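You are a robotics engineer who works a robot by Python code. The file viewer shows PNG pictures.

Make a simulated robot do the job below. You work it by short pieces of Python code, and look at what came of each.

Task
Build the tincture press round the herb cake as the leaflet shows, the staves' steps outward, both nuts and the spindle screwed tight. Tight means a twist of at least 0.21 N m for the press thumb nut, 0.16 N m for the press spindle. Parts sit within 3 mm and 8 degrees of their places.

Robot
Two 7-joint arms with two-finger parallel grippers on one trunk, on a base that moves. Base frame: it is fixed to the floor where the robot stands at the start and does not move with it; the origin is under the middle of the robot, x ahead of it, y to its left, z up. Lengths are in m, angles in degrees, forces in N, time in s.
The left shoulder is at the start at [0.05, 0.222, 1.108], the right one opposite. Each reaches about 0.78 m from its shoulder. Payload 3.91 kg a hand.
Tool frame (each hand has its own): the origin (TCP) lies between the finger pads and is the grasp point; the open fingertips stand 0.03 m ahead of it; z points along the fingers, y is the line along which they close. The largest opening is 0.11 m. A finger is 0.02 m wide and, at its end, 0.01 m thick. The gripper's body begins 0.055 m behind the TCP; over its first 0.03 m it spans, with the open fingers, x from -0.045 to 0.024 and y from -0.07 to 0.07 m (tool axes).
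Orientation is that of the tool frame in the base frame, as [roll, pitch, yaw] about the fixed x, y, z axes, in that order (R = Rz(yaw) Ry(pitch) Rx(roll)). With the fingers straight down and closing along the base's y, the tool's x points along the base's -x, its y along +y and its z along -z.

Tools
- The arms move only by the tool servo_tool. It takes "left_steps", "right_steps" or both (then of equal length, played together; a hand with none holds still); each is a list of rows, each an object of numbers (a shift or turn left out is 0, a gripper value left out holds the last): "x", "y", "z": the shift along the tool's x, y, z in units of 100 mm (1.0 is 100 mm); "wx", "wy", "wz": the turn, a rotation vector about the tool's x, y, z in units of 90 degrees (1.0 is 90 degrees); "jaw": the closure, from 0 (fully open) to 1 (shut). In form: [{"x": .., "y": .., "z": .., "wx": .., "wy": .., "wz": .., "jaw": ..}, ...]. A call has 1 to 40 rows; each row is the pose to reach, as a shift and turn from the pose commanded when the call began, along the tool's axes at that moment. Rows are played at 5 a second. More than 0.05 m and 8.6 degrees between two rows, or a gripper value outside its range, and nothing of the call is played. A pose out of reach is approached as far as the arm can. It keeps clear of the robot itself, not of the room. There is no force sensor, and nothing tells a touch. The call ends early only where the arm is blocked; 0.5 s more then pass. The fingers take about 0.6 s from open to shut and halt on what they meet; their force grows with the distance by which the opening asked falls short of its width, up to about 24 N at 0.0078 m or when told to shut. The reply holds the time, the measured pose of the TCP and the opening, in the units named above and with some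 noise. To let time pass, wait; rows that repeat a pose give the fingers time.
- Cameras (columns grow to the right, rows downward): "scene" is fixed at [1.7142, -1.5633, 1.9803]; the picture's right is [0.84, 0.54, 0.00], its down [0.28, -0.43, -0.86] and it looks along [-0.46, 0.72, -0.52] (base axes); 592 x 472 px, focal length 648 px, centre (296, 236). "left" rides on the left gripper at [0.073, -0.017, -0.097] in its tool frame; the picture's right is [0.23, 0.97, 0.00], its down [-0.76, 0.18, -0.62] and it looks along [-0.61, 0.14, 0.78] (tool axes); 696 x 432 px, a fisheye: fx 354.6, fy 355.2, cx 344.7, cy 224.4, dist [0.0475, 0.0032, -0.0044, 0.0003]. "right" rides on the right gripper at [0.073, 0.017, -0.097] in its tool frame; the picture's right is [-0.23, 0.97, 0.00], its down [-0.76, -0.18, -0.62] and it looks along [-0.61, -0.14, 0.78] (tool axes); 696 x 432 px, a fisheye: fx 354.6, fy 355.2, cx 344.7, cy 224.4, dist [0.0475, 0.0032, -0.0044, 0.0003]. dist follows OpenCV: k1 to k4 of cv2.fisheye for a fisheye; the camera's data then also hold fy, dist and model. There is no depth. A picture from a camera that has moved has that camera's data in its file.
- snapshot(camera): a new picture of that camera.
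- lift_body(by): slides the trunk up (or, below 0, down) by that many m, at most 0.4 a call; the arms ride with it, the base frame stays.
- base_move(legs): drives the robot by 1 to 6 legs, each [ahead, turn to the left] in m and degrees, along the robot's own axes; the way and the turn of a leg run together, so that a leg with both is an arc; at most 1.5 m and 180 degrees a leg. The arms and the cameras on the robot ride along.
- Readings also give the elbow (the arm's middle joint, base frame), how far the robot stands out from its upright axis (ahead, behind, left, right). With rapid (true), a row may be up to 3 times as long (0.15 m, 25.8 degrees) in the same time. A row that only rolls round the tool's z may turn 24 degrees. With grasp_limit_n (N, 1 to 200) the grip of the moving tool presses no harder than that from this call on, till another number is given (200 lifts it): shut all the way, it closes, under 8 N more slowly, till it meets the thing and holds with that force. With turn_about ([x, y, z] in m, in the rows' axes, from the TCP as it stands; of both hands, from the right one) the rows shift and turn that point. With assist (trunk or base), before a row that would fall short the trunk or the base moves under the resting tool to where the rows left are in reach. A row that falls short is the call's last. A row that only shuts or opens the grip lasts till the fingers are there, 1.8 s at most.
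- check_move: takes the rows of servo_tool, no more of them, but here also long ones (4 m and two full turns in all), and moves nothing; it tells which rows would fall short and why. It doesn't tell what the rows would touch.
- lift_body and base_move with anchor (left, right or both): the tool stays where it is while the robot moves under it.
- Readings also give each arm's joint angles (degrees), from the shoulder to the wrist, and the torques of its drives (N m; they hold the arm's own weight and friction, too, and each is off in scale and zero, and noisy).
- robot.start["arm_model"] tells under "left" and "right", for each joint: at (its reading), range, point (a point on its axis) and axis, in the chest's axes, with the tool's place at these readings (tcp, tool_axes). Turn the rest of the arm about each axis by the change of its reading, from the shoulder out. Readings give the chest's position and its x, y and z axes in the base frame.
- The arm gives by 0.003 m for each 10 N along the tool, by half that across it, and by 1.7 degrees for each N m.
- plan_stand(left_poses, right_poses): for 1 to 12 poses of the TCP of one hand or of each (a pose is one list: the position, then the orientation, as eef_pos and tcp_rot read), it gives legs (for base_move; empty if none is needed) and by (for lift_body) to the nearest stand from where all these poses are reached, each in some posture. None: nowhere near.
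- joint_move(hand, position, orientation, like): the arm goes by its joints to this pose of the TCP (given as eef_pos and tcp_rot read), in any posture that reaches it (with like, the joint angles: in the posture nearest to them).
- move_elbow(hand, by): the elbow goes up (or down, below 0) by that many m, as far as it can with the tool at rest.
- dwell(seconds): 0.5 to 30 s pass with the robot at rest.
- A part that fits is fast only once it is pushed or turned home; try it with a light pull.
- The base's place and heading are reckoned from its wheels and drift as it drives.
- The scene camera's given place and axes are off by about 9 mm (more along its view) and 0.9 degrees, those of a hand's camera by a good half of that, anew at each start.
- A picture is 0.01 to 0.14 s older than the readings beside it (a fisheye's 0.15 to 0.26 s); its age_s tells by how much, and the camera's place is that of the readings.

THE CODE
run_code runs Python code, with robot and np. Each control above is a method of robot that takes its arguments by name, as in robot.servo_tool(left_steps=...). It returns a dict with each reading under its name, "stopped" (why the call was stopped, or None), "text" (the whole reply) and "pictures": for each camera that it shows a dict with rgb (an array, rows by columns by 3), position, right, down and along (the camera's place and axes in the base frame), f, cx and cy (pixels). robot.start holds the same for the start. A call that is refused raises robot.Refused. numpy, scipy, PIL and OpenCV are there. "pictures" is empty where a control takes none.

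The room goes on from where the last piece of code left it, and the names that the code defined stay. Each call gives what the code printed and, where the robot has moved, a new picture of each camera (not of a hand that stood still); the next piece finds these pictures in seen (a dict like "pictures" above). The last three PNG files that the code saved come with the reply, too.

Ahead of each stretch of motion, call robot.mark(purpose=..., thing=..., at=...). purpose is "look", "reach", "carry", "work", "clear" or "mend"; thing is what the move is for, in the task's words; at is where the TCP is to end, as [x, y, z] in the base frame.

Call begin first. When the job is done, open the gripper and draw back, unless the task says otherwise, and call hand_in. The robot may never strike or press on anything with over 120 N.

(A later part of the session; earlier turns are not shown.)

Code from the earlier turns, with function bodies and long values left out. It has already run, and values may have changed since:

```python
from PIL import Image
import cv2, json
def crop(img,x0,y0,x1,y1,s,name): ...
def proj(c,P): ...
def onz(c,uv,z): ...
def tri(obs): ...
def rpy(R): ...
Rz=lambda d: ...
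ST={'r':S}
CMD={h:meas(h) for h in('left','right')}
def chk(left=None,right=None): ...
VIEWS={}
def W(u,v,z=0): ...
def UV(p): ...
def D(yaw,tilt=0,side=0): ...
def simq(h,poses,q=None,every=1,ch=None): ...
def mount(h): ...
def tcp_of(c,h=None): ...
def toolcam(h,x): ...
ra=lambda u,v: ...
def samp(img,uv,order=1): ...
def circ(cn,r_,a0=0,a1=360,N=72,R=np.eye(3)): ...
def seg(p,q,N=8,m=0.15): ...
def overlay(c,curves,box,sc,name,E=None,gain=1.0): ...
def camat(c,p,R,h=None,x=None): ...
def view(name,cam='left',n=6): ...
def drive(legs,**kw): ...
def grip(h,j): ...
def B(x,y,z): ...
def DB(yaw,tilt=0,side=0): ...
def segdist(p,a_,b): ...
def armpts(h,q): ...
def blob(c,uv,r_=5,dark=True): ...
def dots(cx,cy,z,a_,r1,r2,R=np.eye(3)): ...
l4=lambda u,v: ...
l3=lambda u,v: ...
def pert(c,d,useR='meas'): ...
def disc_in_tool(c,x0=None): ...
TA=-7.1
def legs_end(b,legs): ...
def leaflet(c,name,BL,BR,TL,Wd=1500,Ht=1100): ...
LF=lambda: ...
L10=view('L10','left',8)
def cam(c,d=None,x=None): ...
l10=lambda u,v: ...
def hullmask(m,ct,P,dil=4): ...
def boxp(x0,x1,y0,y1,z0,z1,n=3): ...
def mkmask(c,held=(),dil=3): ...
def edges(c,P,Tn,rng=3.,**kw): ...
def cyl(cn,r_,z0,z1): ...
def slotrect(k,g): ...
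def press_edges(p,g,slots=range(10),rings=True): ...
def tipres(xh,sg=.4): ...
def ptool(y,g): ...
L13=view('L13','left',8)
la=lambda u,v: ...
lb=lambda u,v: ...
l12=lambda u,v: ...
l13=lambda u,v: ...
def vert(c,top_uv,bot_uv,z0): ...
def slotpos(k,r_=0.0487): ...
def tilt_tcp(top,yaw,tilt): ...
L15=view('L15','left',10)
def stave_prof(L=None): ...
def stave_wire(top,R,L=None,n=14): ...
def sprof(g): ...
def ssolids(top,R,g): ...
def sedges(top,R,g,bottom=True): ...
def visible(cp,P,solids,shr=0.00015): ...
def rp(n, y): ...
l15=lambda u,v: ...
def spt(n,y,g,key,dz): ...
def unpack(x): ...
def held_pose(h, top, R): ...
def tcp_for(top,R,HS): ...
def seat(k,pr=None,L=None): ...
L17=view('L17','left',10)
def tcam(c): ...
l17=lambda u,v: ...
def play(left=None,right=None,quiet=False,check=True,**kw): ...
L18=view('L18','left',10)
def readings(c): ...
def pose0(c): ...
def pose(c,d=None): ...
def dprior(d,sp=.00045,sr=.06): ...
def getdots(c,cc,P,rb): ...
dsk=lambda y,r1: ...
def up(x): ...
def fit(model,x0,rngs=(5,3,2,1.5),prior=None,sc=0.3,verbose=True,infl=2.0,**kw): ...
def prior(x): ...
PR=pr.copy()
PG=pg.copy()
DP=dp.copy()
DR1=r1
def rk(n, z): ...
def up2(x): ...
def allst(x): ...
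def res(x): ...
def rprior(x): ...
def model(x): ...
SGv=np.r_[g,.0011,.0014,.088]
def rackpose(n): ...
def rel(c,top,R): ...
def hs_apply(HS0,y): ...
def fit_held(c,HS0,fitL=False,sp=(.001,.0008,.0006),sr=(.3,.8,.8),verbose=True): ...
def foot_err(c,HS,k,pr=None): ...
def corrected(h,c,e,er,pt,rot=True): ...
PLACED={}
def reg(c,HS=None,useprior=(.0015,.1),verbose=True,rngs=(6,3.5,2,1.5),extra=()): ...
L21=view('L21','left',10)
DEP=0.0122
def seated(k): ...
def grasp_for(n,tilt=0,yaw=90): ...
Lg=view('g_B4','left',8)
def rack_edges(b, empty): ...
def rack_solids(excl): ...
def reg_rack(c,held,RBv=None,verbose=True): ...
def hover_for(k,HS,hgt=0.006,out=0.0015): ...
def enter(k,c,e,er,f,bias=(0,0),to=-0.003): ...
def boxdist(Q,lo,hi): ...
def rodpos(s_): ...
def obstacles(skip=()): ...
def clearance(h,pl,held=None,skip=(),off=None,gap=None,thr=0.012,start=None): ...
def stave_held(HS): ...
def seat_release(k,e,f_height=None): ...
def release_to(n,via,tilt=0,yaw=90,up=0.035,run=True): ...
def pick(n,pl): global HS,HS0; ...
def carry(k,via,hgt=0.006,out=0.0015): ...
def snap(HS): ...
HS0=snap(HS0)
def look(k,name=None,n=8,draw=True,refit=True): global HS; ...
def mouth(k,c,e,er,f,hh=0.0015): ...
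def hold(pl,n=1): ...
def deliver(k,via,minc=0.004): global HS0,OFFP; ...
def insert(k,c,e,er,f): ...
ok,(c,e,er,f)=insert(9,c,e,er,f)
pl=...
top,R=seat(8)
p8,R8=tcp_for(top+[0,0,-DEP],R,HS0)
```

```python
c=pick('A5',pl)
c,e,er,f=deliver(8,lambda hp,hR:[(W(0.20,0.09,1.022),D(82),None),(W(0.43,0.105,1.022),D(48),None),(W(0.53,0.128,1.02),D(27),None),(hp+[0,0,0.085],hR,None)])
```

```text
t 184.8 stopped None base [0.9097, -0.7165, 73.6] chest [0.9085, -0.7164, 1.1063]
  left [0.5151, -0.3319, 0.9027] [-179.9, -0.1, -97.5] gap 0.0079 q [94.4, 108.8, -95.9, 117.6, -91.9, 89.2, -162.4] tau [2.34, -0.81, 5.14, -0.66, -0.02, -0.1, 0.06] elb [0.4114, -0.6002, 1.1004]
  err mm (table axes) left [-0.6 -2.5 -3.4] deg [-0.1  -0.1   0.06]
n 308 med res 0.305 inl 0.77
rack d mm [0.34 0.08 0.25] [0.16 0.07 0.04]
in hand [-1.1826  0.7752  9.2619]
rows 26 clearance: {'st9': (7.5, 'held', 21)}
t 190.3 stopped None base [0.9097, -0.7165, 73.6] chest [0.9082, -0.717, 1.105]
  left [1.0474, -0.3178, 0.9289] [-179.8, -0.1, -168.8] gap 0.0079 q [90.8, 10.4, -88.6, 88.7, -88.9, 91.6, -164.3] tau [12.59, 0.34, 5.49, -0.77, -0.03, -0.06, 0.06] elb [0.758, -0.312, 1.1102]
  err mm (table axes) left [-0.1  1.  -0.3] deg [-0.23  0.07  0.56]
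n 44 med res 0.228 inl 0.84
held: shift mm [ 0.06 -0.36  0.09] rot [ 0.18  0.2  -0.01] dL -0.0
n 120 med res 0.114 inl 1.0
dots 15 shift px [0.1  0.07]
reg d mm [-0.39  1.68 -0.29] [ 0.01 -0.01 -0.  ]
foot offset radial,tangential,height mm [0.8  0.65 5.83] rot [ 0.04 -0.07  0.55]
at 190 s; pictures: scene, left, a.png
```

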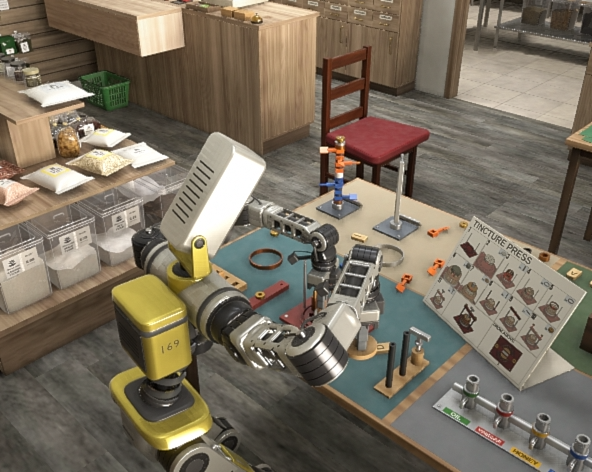

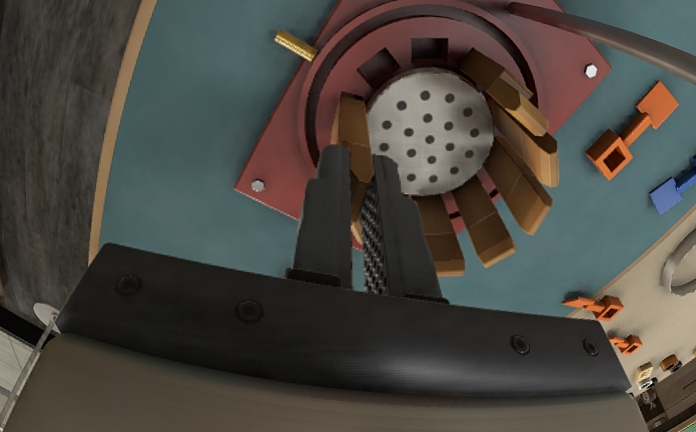

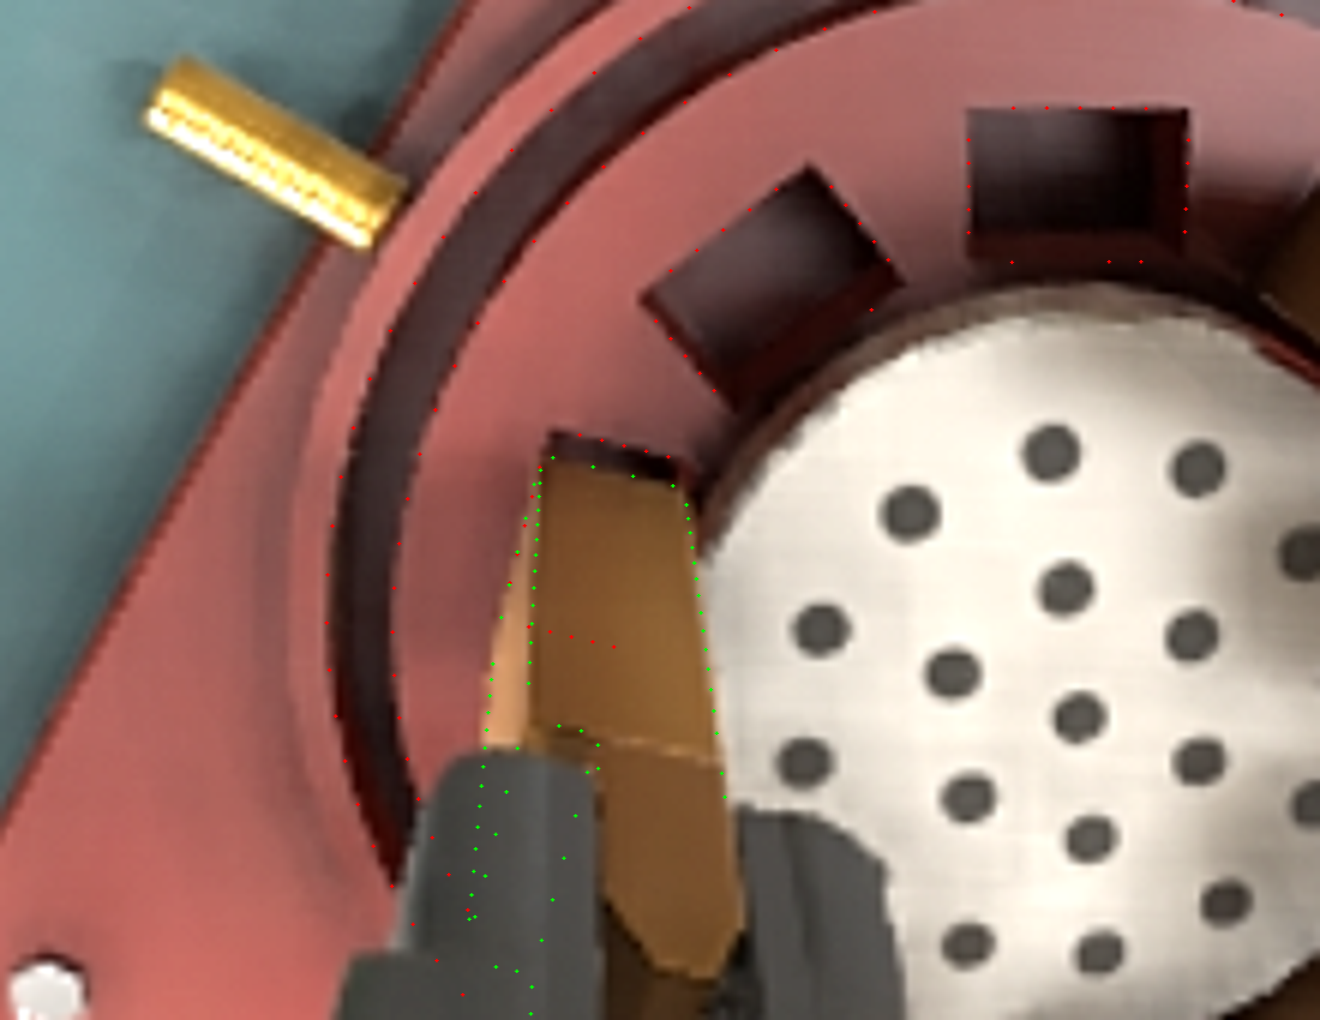

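```python
ok,(c,e,er,f)=insert(8,c,e,er,f); assert ok
pl=release_to('A4',lambda g,Rg,gp,gR:[(g+[0,0,0.045],Rg,None,.6),(W(0.52,0.125,0.985),D(32),None),(W(0.42,0.10,0.99),D(55),None),(W(0.2,0.085,0.975),D(87),None)])
c=pick('A4',pl)
c,e,er,f=deliver(6,lambda hp,hR:[(W(0.22,0.09,1.022),D(96),None),(W(0.42,0.11,1.022),D(115),None),(W(0.495,0.14,1.02),D(124),None),(hp+[0,0,0.085],hR,None)])
```

```text
tau 12.59 11.92
foot offset radial,tangential,height mm [-0.2  -0.25 -2.64] rot [ 0.3  -0.11  0.49]
tau 12.33
foot offset radial,tangential,height mm [  0.24  -0.27 -11.86] rot [ 0.08 -0.12  0.5 ]
seated True
rows 23 clearance: {'st9': (8.4, 'F+', 0), 'st8': (0.0, 'f+', 0), 'A4': (6.4, 'f-', 22)}
t 198.2 stopped None base [0.9097, -0.7165, 73.6] chest [0.9081, -0.7171, 1.1068]
  left [0.5668, -0.338, 0.9044] [-180.0, -0.3, -97.2] gap 0.0079 q [89.7, 104.9, -92.4, 125.3, -91.3, 88.0, -150.8] tau [3.04, 1.07, 4.74, -0.41, 0.0, -0.08, 0.05] elb [0.4124, -0.5819, 1.1082]
  err mm (table axes) left [-0.5 -1.7 -1.7] deg [-0.3   0.    0.36]
n 283 med res 0.263 inl 0.82
rack d mm [-0.39  0.31 -0.09] [ 0.06 -0.02 -0.16]
in hand [-0.576   0.2052 10.0159]
rows 23 clearance: {'rod-1': (5.8, 'motor', 22), 'st5': (7.5, 'held', 18)}
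t 203.1 stopped None base [0.9097, -0.7165, 73.6] chest [0.9081, -0.7171, 1.1068]
  left [0.9961, -0.2945, 0.9288] [180.0, -0.5, -61.3] gap 0.0079 q [92.9, 20.2, -91.4, 95.0, -86.9, 89.1, -60.4] tau [12.62, 0.78, 5.61, -0.8, -0.02, -0.12, 0.06] elb [0.7057, -0.3086, 1.1218]
  err mm (table axes) left [-1.8  0.7 -1.2] deg [-0.2  -0.15  0.06]
n 44 med res 0.232 inl 0.77
held: shift mm [ 0.   -0.13  0.36] rot [-0.11 -0.05 -0.18] dL -0.0
n 61 med res 0.134 inl 0.98
dots 11 shift px [-0.42  0.14]
reg d mm [ 0.54  0.93 -0.03] [-0. -0.  0.]
foot offset radial,tangential,height mm [1.52 0.83 6.81] rot [ 0.12 -0.05 -0.1 ]
at 203 s; pictures: scene, left, a.png
```

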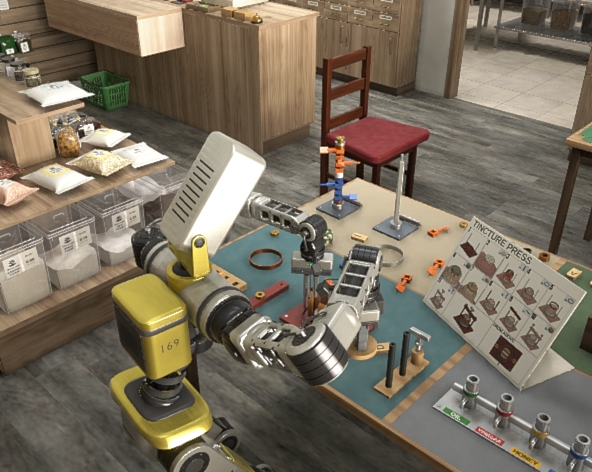

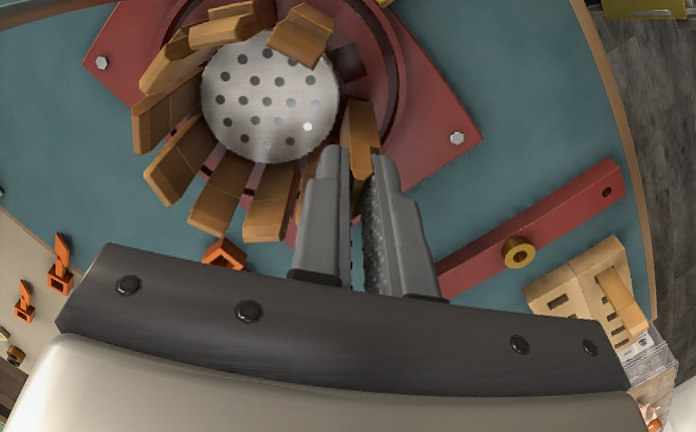

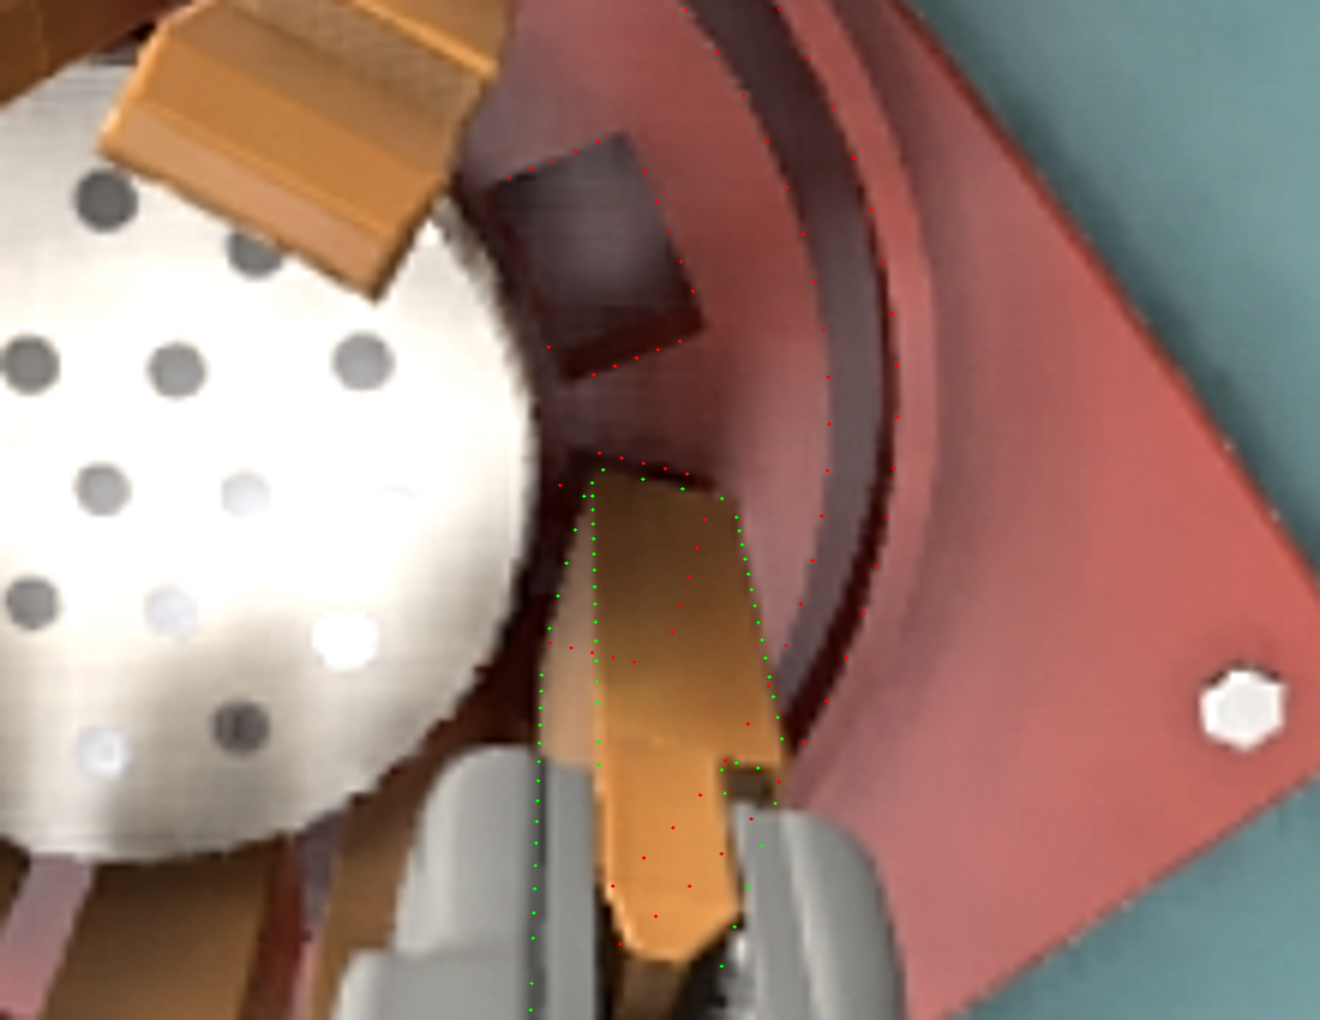

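```python
ok,(c,e,er,f)=insert(6,c,e,er,f); assert ok
def plate_edges(b,pr=None):
    pr=PR if pr is None else pr; q=np.array([[b[0],-b[1],b[2]],[b[0],b[1],b[2]],[-b[0],b[1],b[2]],[-b[0],-b[1],b[2]]]); Ps=[];Ts=[]
    for i in range(4): p,t=seg(q[i],q[(i+1)%4],30,0.03); Ps.append(p);Ts.append(t)
    R=Rz(pr[3]); return np.vstack(Ps)@R.T+pr[:3],np.vstack(Ts)@R.T
def press_solids(staves=True):
    o=[cyl(PR,0.079,PR[2]-.016,PR[2]-.002)]+[cyl(rodpos(s_),.0045,.81,.985) for s_ in(-1,1)]
    return o+(sum([ssolids(*seated(k),SGv) for k in range(10)],[]) if staves else [])
VV=[c_ for k_,c_ in VIEWS.items() if k_[0]=='v' and 'd' in c_][::2]+[L13,L10]
PB=np.array([0.1155,0.0835,-0.0175]); VMs=[]
for c_ in VV:
    P,T=plate_edges(PB); cp=cam(c_)['position']; q=(P-PR[:3])@Rz(PR[3]); qc=(cp-PR[:3])@Rz(PR[3])
    far=np.where(np.abs(T@Rz(PR[3]))[:,0]>.5,(qc[1]-q[:,1])*np.sign(q[:,1])<0,(qc[0]-q[:,0])*np.sign(q[:,0])<0)
    VMs.append(visible(cp,P,press_solids(),shr=-.002)&far)
PB=fit(lambda b:[(cam(c_),*[a_[m] for a_ in plate_edges(b)]) for c_,m in zip(VV,VMs)],PB,rngs=(6,3,1.5)); print(PB,fit.sd)
```

```text
tau 12.62 12.16
foot offset radial,tangential,height mm [-0.51 -0.29 -2.67] rot [ 0.16 -0.05 -0.02]
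tau 11.53
foot offset radial,tangential,height mm [ -0.35  -0.3  -11.76] rot [ 0.08 -0.04 -0.09]
seated True
n 439 med res 0.209 inl 0.83
[ 0.1143  0.0844 -0.0149] [0.0001 0.0001 0.0001]
at 205 s; pictures: scene, left
```

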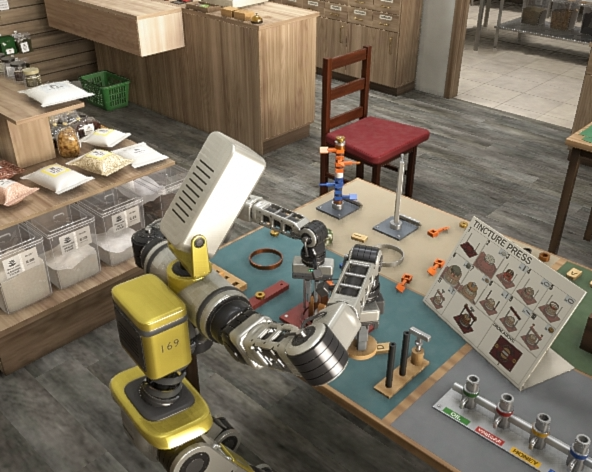

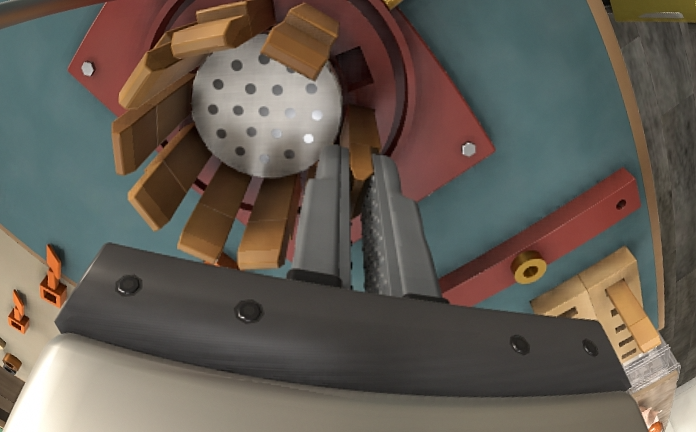

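```python
def plate_vis(cp,extra=()):
    P,T=plate_edges(PB); q=(P-PR[:3])@Rz(PR[3]); qc=(cp-PR[:3])@Rz(PR[3])
    far=np.where(np.abs(T@Rz(PR[3]))[:,0]>.5,(qc[1]-q[:,1])*np.sign(q[:,1])<0.02,(qc[0]-q[:,0])*np.sign(q[:,0])<0.02)
    m=visible(cp,P,press_solids()+list(extra),shr=-.002)&far; return P[m],T[m]
def reg(c,HS=None,useprior=(.0015,.1),verbose=True,rngs=(6,3.5,2,1.5),extra=(),occl=(),usedots=True,d0=None):
    mkmask(c,extra); d0=np.zeros(6) if d0 is None else d0; cc=cam(c,d0)
    if HS is not None: hullmask(c['mask'],tcam(c),np.vstack(ssolids(*HS,SGv)),4)
    sol_=[cyl(DP,0.0405,DP[2]-.012,DP[2])]+[cyl(rodpos(s_),.0045,.81,.985) for s_ in(-1,1)]+sum([ssolids(*v,SGv) for v in PLACED.values()],[])+list(occl)
    P,T=press_edges(PR,PG,slots=[k for k in range(10) if k not in PLACED]); vis=visible(cc['position'],P,sol_,shr=-0.0015); P,T=P[vis],T[vis]
    P2,T2=plate_vis(cc['position'],occl); P,T=np.vstack([P,P2]),np.vstack([T,T2])
    d=fit(lambda d:[(cam(c,d),P,T)],d0,rngs=rngs,prior=lambda d:dprior(d,*useprior),verbose=verbose and not usedots)
    if usedots:
        Pd=dsk(DP,DR1); vd=visible(cc['position'],Pd+[0,0,.002],sol_[1:],shr=-0.004); uv=np.clip(proj(cam(c,d),Pd).astype(int),0,[695,431]); vd&=cv2.dilate(c['mask'],np.ones((13,13),np.uint8))[uv[:,1],uv[:,0]]==0
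        rb=int(round(0.0026*355/np.linalg.norm(cc['position']-DP[:3])))+3; Pd=Pd[vd]
        o=getdots(c,cam(c,d),Pd,rb) if vd.sum() else np.zeros((0,2)); k=np.isfinite(o[:,0]); Pd,o=Pd[k],o[k]
        def pr_(d):
            e=((proj(cam(c,d),Pd)-o).ravel()/0.4) if len(o) else np.zeros(0); return dprior(d,*useprior)+list(np.sign(e)*np.sqrt(np.log1p(e*e)))
        d=fit(lambda d:[(cam(c,d),P,T)],d,rngs=(1.5,),prior=pr_,verbose=verbose)
        if verbose and len(o): print('dots',len(o),np.median(o-proj(cam(c,d),Pd),0).round(2))
    c['d']=d; reg.P=P
    if verbose: print('reg d mm',np.round(d[:3]@Rz(TA)*1000,2),np.round(np.degrees(d[3:]),2))
    return d
pl=release_to('A1',lambda g,Rg,gp,gR:[(g+[0,0,0.045],Rg,None,.6),(W(0.485,0.135,0.985),D(121),None),(W(0.40,0.11,0.99),D(110),None),(W(0.29,0.09,0.975),D(95),None)])
c=pick('A1',pl)
c,e,er,f=deliver(7,lambda hp,hR:[(W(0.31,0.095,1.022),D(108),None),(W(0.43,0.11,1.022),D(138),None),(W(0.515,0.135,1.02),D(158),None),(hp+[0,0,0.085],hR,None)])
```

```text
rows 17 clearance: {'rod-1': (6.1, 'motor', 0), 'st5': (7.2, 'F-', 0), 'st6': (0.0, 'f+', 0), 'A1': (6.6, 'f+', 16)}
t 209.8 stopped None base [0.9097, -0.7165, 73.6] chest [0.9081, -0.7171, 1.1071]
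  left [0.7053, -0.3543, 0.9047] [-179.8, -0.4, -97.1] gap 0.0079 q [84.7, 83.3, -87.5, 136.6, -92.0, 88.6, -117.6] tau [5.67, 0.79, 4.35, -0.64, -0.03, -0.05, 0.05] elb [0.4421, -0.4711, 1.104]
  err mm (table axes) left [-1.1 -0.2 -1.4] deg [-0.4  -0.2   0.47]
n 223 med res 0.191 inl 0.97
rack d mm [-0.87  0.09  0.08] [ 0.04 -0.05 -0.15]
in hand [ 0.5303 -0.6034 10.1584]
rows 20 clearance: {'st8': (7.5, 'held', 16), 'st6': (7.5, 'f-', 19)}
t 214.1 stopped None base [0.9097, -0.7165, 73.6] chest [0.9093, -0.7174, 1.1054]
  left [1.0188, -0.3146, 0.927] [179.8, -0.6, -25.0] gap 0.0079 q [96.2, 16.4, -95.1, 94.9, -83.8, 85.7, -20.8] tau [12.16, 1.25, 5.43, -0.98, -0.09, -0.19, 0.09] elb [0.7292, -0.3095, 1.1384]
  err mm (table axes) left [ 0.5  0.1 -2.8] deg [-0.26 -0.16  0.36]
n 38 med res 0.24 inl 0.79
held: shift mm [0.2  0.21 0.55] rot [ 0.09  0.36 -0.31] dL 0.0
n 63 med res 0.13 inl 1.0
dots 3 [-0.07  0.18]
reg d mm [-0.04  2.    1.76] [ 0.05 -0.01  0.02]
foot offset radial,tangential,height mm [1.03 1.55 6.93] rot [0.38 0.13 0.1 ]
at 214 s; pictures: scene, left, a.png
```

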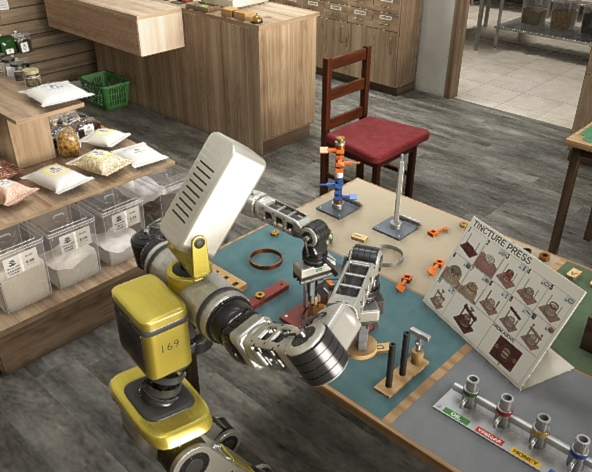

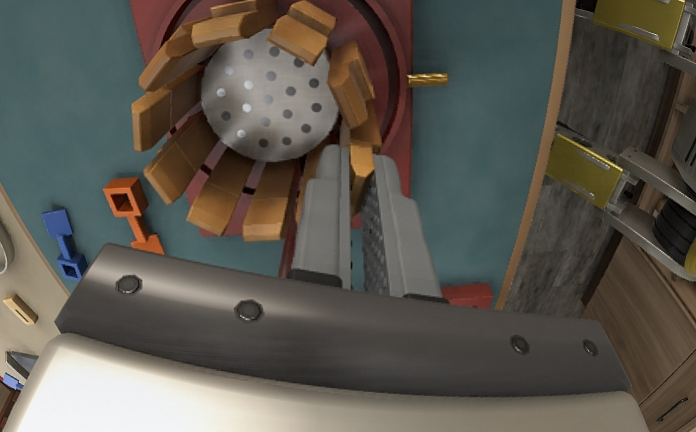

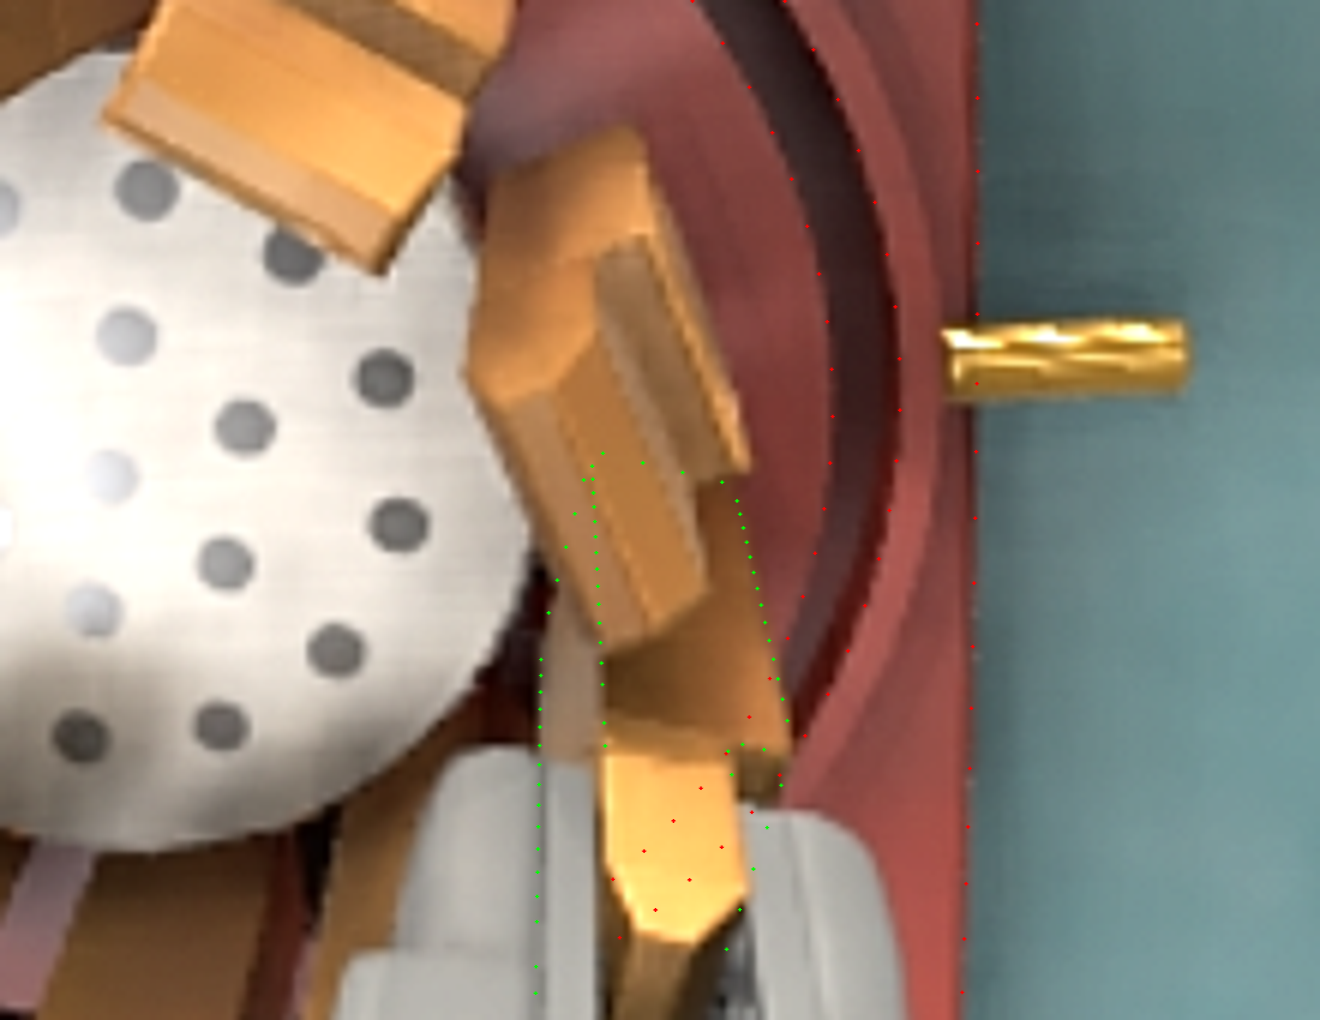

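```python
def getdots(c,cc,P,rb,thr=22):
    uv0=proj(cc,P); out=[]; g_=c['f32'].mean(2)
    for u in uv0:
        if not(rb+4<u[0]<696-rb-4 and rb+4<u[1]<432-rb-4): out.append([np.nan]*2); continue
        with np.errstate(all='ignore'):
            try: b=blob(c,u,rb)
            except Exception: b=np.array([np.nan]*2)
        con=np.median(g_[int(b[1])-rb-2,int(b[0])-3:int(b[0])+4])-g_[int(b[1]),int(b[0])] if np.isfinite(b).all() else 0
        out.append(b if con>thr and np.linalg.norm(b-u)<rb else [np.nan]*2)
    return np.array(out)
reg(c,HS0,d0=c['d']); print(fit.sd[:3]*1000)
foot_err(c,HS0,7); 
for n,vk in(('A4',None),('A1',None)):
    cg=VIEWS['g_'+n]; H0=snap(rel(cg,*rackpose(n))); ct=tcam(cg); ct['mask']=mkmask(dict(cg),dil=0)
    P0,_=sedges(*H0,SGv,bottom=False); zz=((P0-H0[0])@H0[1])[:,2]; vis=visible(ct['position'],P0,ssolids(*H0,SGv))&(zz>-0.07)
    y=fit(lambda y:[(ct,*[a_[vis] for a_ in sedges(*hs_apply(H0,y),SGv,bottom=False)])],np.zeros(6),rngs=(3,1.5),prior=lambda y:list(y[:3]/np.array([.0003,.0008,.0003]))+list(np.degrees(y[3:6])/.2),thr=3); print(n,H0[0]*1000,y[:3]*1000,np.degrees(y[3:]))
im=np.hstack([overlay(VIEWS['g_'+n],[],(320,80,410,230),7,None,gain=1.4) for n in('A4','A1')]); Image.fromarray(im).save('a.png')
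```

```text
n 64 med res 0.142 inl 1.0
dots 9 [-0.07 -0.12]
reg d mm [-0.16  1.98  1.69] [ 0.05 -0.03  0.02]
[0.1945 0.1644 0.2081]
foot offset radial,tangential,height mm [1.43 1.14 6.33] rot [ 0.31 -0.23  0.4 ]
n 31 med res 0.491 inl 0.58
A4 [-0.576   0.     10.0159] [ 0.2835 -0.143   0.0362] [ 0.0611 -0.1777 -0.0507]
n 34 med res 0.326 inl 0.76
A1 [ 0.5303  0.     10.1584] [ 0.1156  0.159  -0.0758] [-0.0227 -0.0709 -0.0636]
at 214 s; pictures: a.png
```

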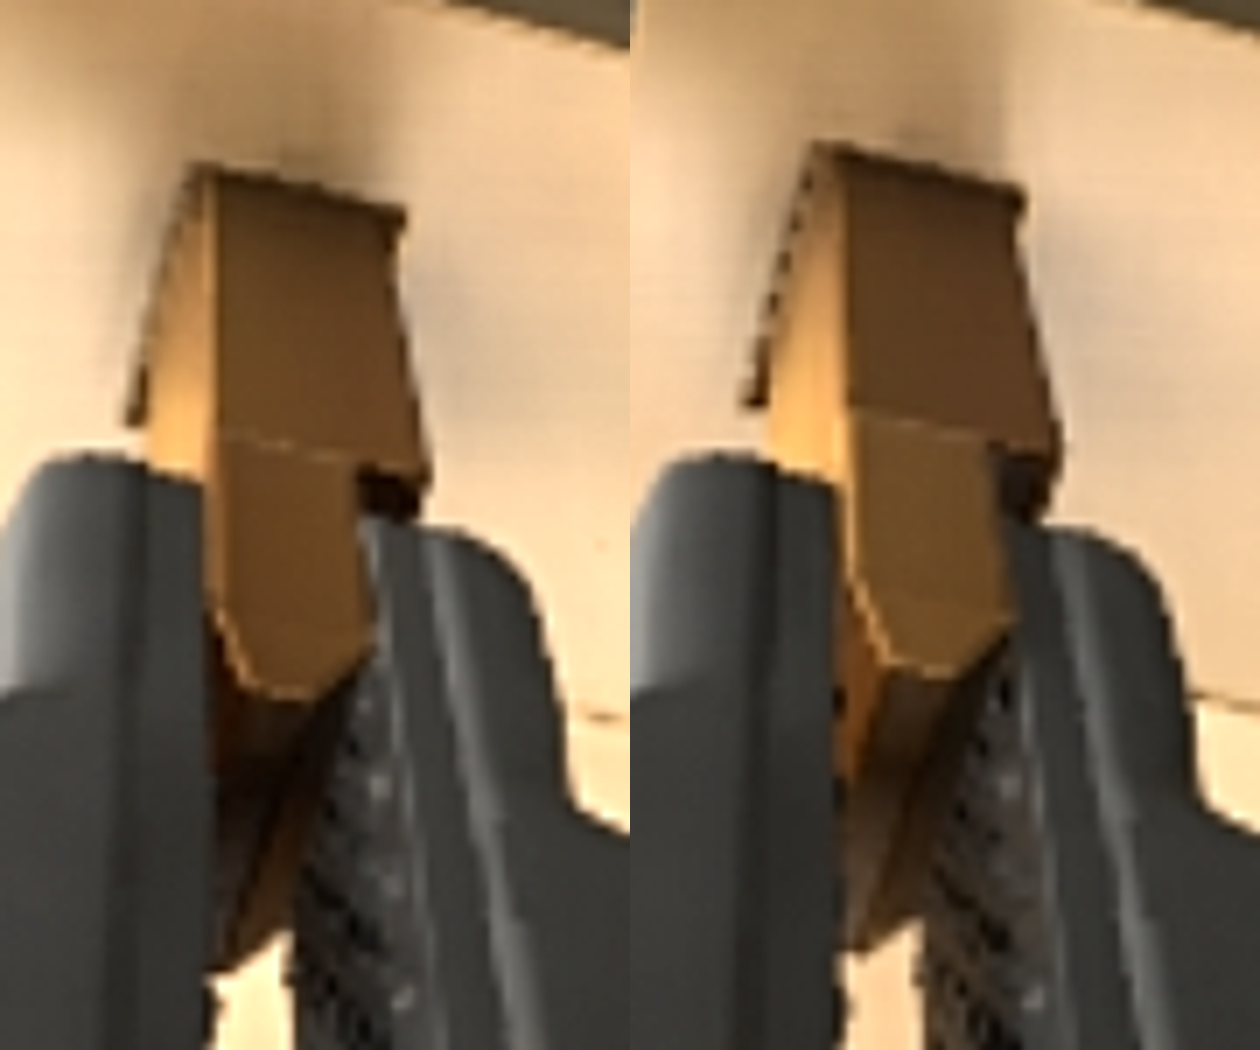

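```python
HS=HS0; e,er,f=foot_err(c,HS,7)
ok,(c,e,er,f)=insert(7,c,e,er,f)
```

```text
foot offset radial,tangential,height mm [1.43 1.14 6.33] rot [ 0.31 -0.23  0.4 ]
tau 12.16 12.11
foot offset radial,tangential,height mm [-0.21 -0.29 -3.18] rot [ 0.33 -0.22  0.43]
tau 11.22
foot offset radial,tangential,height mm [ -0.17  -0.22 -12.17] rot [ 0.26 -0.18  0.44]
seated True
at 216 s; pictures: scene, left
```

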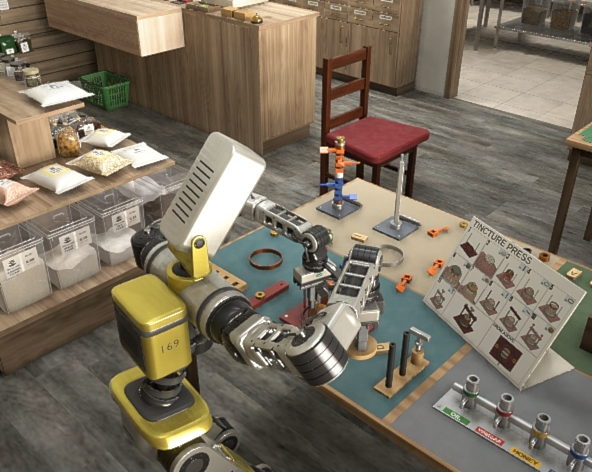

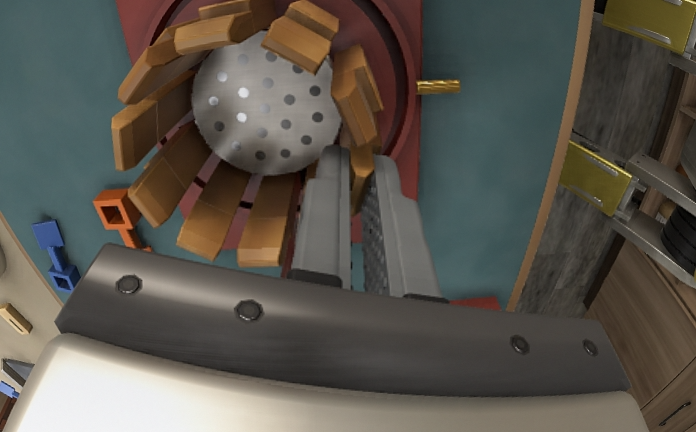

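```python
def hoop_edges(cp,cn,ri,ro,z0,z1,R=np.eye(3),N=72):
    """visible circular edges of an upright hoop; cn,z in hoop frame origin"""
    o=np.array([cn[0],cn[1],0.]) if len(cn)==2 else np.array(cn,float); c_=(cp-o)@R; Ps=[];Ts=[]
    for r_,z,kind in((ro,z1,0),(ri,z1,1),(ro,z0,2),(ri,z0,3)):
        P,T=circ([0,0,z],r_,N=N); nrm=P*[1,1,0]/r_; d=c_-P; cs=(d*nrm).sum(1)/np.linalg.norm(d,axis=1)
        k=np.ones(N,bool) if kind<2 else (cs>0.12 if kind==2 else cs<-0.12); Ps.append(P);Ts.append(T); 
        if kind==0: K=[k]
        else: K.append(k)
    return np.vstack(Ps)@R.T+o,np.vstack(Ts)@R.T,np.concatenate(K)
def fit_hoop(VV,x0,rngs=(6,3,1.5),free=.0012,**kw):
    for c_ in VV:
        if 'mask' not in c_: mkmask(c_)
    Ks=[hoop_edges(cam(c_)['position'],x0[:2],*x0[2:6])[2] for c_ in VV]
    def model(x): return [(cam(c_,c_.get('d',np.zeros(6))+np.r_[x[6+3*i:9+3*i],0,0,0]),*[a_[k] for a_ in hoop_edges(np.zeros(3),x[:2],*x[2:6])[:2]]) for i,(c_,k) in enumerate(zip(VV,Ks))]
    x=fit(model,np.r_[x0,np.zeros(3*len(VV))],rngs=rngs,prior=lambda x:list(x[6:]/free),**kw); print(UV([x[0],x[1],0])[0,:2],x[2:6]*1000,'sd',fit.sd[:6]*1000); fit_hoop.m=model(x); return x
for k in('L13','L15','L17','L18','L21'):
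    c_=VIEWS[k]; print(k,proj(cam(c_),W(0.178,0.31,0.815)),proj(cam(c_),W(0.46,0.605,0.815)))
L17['cmd']=CMD['left']; mkmask(L17); hullmask(L17['mask'],tcam(L17),boxp(-.06,.0,-.01,.012,0,.09),4)
pc=onz(cam(L13),[(581,236)],0.815)[0]; print(UV(pc))
xc=fit_hoop([L13,L10,L15,Lg,L21],np.r_[pc[:2],0.0525,0.056,0.799,0.815]); CU=xc[:6].copy()
m=fit_hoop.m; im1=overlay(m[3][0],[m[3][1]],(150,130,290,225),5,None); im2=overlay(m[0][0],[m[0][1]],(510,190,650,285),5,None); Image.fromarray(np.hstack([im1,im2])).save('a.png')
```

```text
L13 [[587.8005 245.567 ]] [[344.1841 348.396 ]]
L15 [[285.6912 168.6549]] [[126.3085 223.2531]]
L17 [[364.1231 122.0492]] [[173.3401 190.8289]]
L18 [[625.2554 221.5798]] [[332.0439 256.3439]]
L21 [[625.3957 241.1914]] [[325.755  269.2627]]
[[0.2026 0.2975 0.815 ]]
n 564 med res 0.224 inl 0.78
[0.2057 0.2979] [ 51.4756  51.4329 801.5347 817.0431] sd [0.7696 0.8574 0.1635 0.1607 0.7996 0.7663]
at 216 s; pictures: a.png
```

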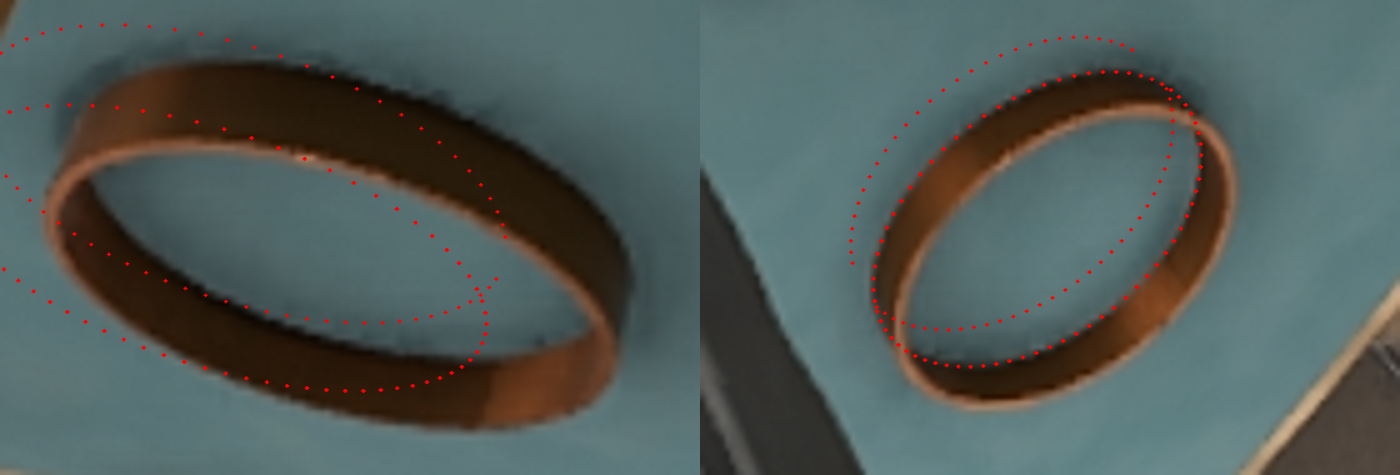

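```python
def circfit(P):
    A=np.c_[2*P[:,0],2*P[:,1],np.ones(len(P))]; s_=np.linalg.lstsq(A,(P[:,:2]**2).sum(1),rcond=None)[0]; return s_[:2],np.sqrt(s_[2]+s_[:2]@s_[:2])
pk1=[(150+u/5,130+v/5) for u,v in[(52,215),(200,146),(400,180),(612,345),(480,428),(200,360)]]; pk2=[(510+(u-700)/5,190+v/5) for u,v in[(1160,107),(1233,195),(1150,335),(985,407),(898,335),(1000,168)]]
for z_ in(0.812,0.816,0.82):
    o=[circfit(UV(onz(cam(c_),p_,z_))) for c_,p_ in((Lg,pk1),(L13,pk2))]; print(z_,o)
c0,r0=circfit(onz(cam(Lg),pk1,0.816))
xc=fit_hoop([L13,L10,L15,Lg,L21],np.r_[c0,r0-.0015,r0+.0015,0.799,0.816],rngs=(3,1.5,1.0),free=.002,sig=0.4); CU=xc[:6].copy()
m=fit_hoop.m; im1=overlay(m[3][0],[m[3][1]],(150,130,290,225),5,None); im2=overlay(m[0][0],[m[0][1]],(510,190,650,285),5,None); Image.fromarray(np.hstack([im1,im2])).save('a.png')
crop(L17['rgb'],120,155,320,235,7,'b.png')
```

```text
0.812 [(array([0.1864, 0.3141]), np.float64(0.05491191171230853)), (array([0.1844, 0.3096]), np.float64(0.05464340471389306))]
0.816 [(array([0.1841, 0.3052]), np.float64(0.05330764227480261)), (array([0.1892, 0.3071]), np.float64(0.05396364620002634))]
0.82 [(array([0.1819, 0.2963]), np.float64(0.051703372837294266)), (array([0.1941, 0.3046]), np.float64(0.053283887686159895))]
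n 845 med res 0.218 inl 0.88
[0.1854 0.309 ] [ 54.3701  54.3302 797.2239 813.2451] sd [1.1214 1.364  0.2258 0.2246 1.2819 1.2359]
at 216 s; pictures: a.png, b.png
```

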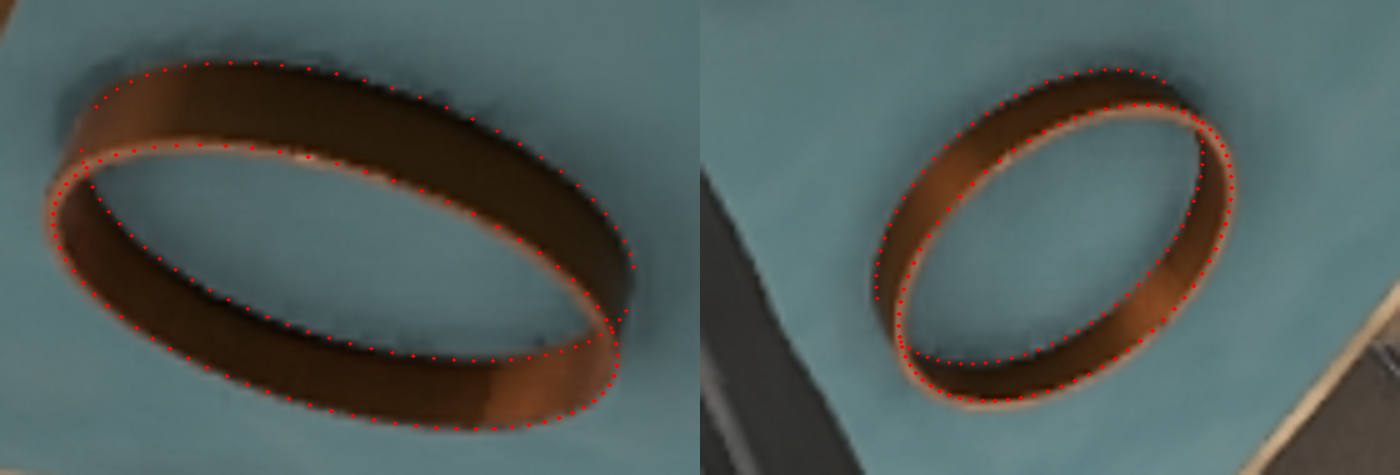

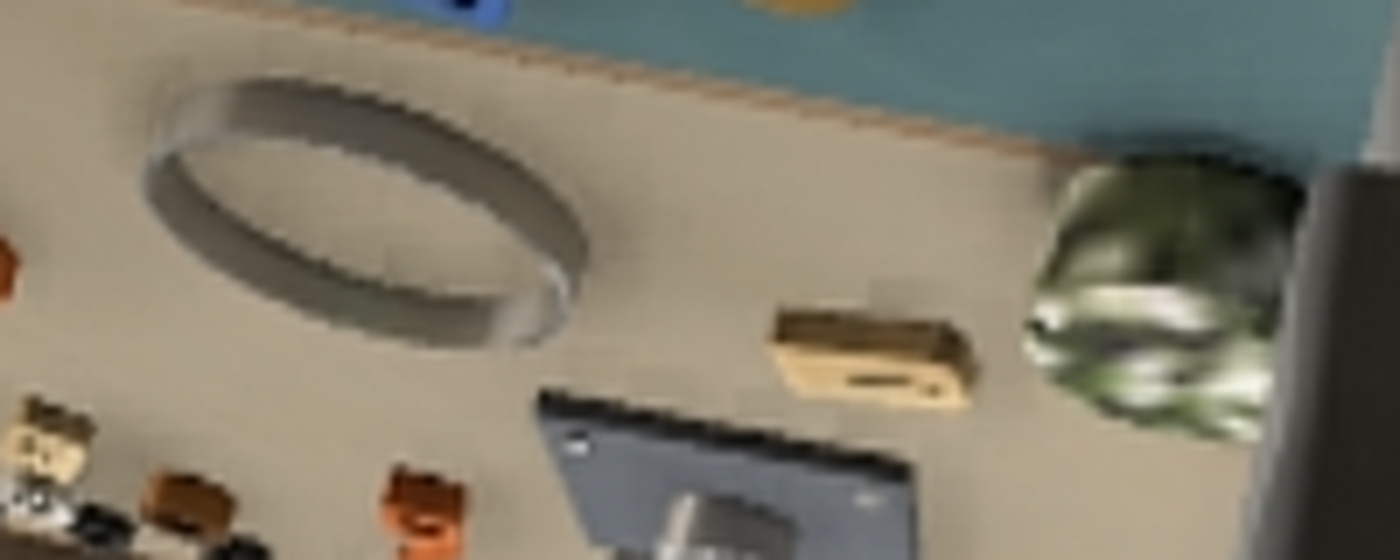

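```python
pk=[(120+u/7,155+v/7) for u,v in[(152,170),(250,130),(420,175),(562,280),(500,345),(300,300)]]
c0,r0=circfit(onz(cam(L17),pk,0.813)); print(UV([*c0,0]),r0)
VV=[L17,L15,L18]+[c_ for k_,c_ in VIEWS.items() if k_[0]=='v' and 'd' in c_ and 30<proj(cam(c_),[*c0,.81])[0][0]<120 and 60<proj(cam(c_),[*c0,.81])[0][1]<260][:2]
print(len(VV),[proj(cam(c_),[*c0,.81])[0] for c_ in VV])
xs=fit_hoop(VV,np.r_[c0,r0-.0015,r0+.0015,0.797,0.813],rngs=(4,2,1.2),free=.002,sig=0.4); STL=xs[:6].copy()
def zoomat(c,P,hw,hh,sc,curves=(),gain=1.2):
    u,v=proj(c,P)[0].astype(int); return overlay(c,list(curves),(u-hw,v-hh,u+hw,v+hh),sc,None,gain=gain)
m=fit_hoop.m; Image.fromarray(np.hstack([zoomat(m[i][0],[*xs[:2],.81],48,48,5,[m[i][1]]) for i in(0,1,len(m)-1)])).save('a.png')
ck=W(0.232,0.533,0.82)
Image.fromarray(np.hstack([zoomat(cam(c_),ck,40,40,6,[circ([*ck[:2],z_],0.038)[0] for z_ in(.797,.84)]) for c_ in(L15,L17,VIEWS['v%d'%min(int(k[1:]) for k in VIEWS if k[0]=='v')])])).save('b.png')
print('nut2',UV(tri([(cam(L15),(167.5,189.5)),(cam(L17),(231.5,151))])[0]),'nut1',UV(onz(cam(L15),(344.5,230),0.81)))
```

```text
[[0.4651 0.6072 0.    ]] 0.05845180874244889
3 [array([171.8881, 188.4657]), array([125.1431, 220.614 ]), array([329.0465, 253.1435])]
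n 399 med res 0.187 inl 0.91
[0.4692 0.6182] [ 61.0117  60.9961 793.7698 810.5486] sd [ 9.1581 15.0771  1.6212  1.6203  6.2551  5.8261]
nut2 [[0.3387 0.4485 0.8021]] nut1 [[0.0909 0.4504 0.81  ]]
at 216 s; pictures: a.png, b.png
```

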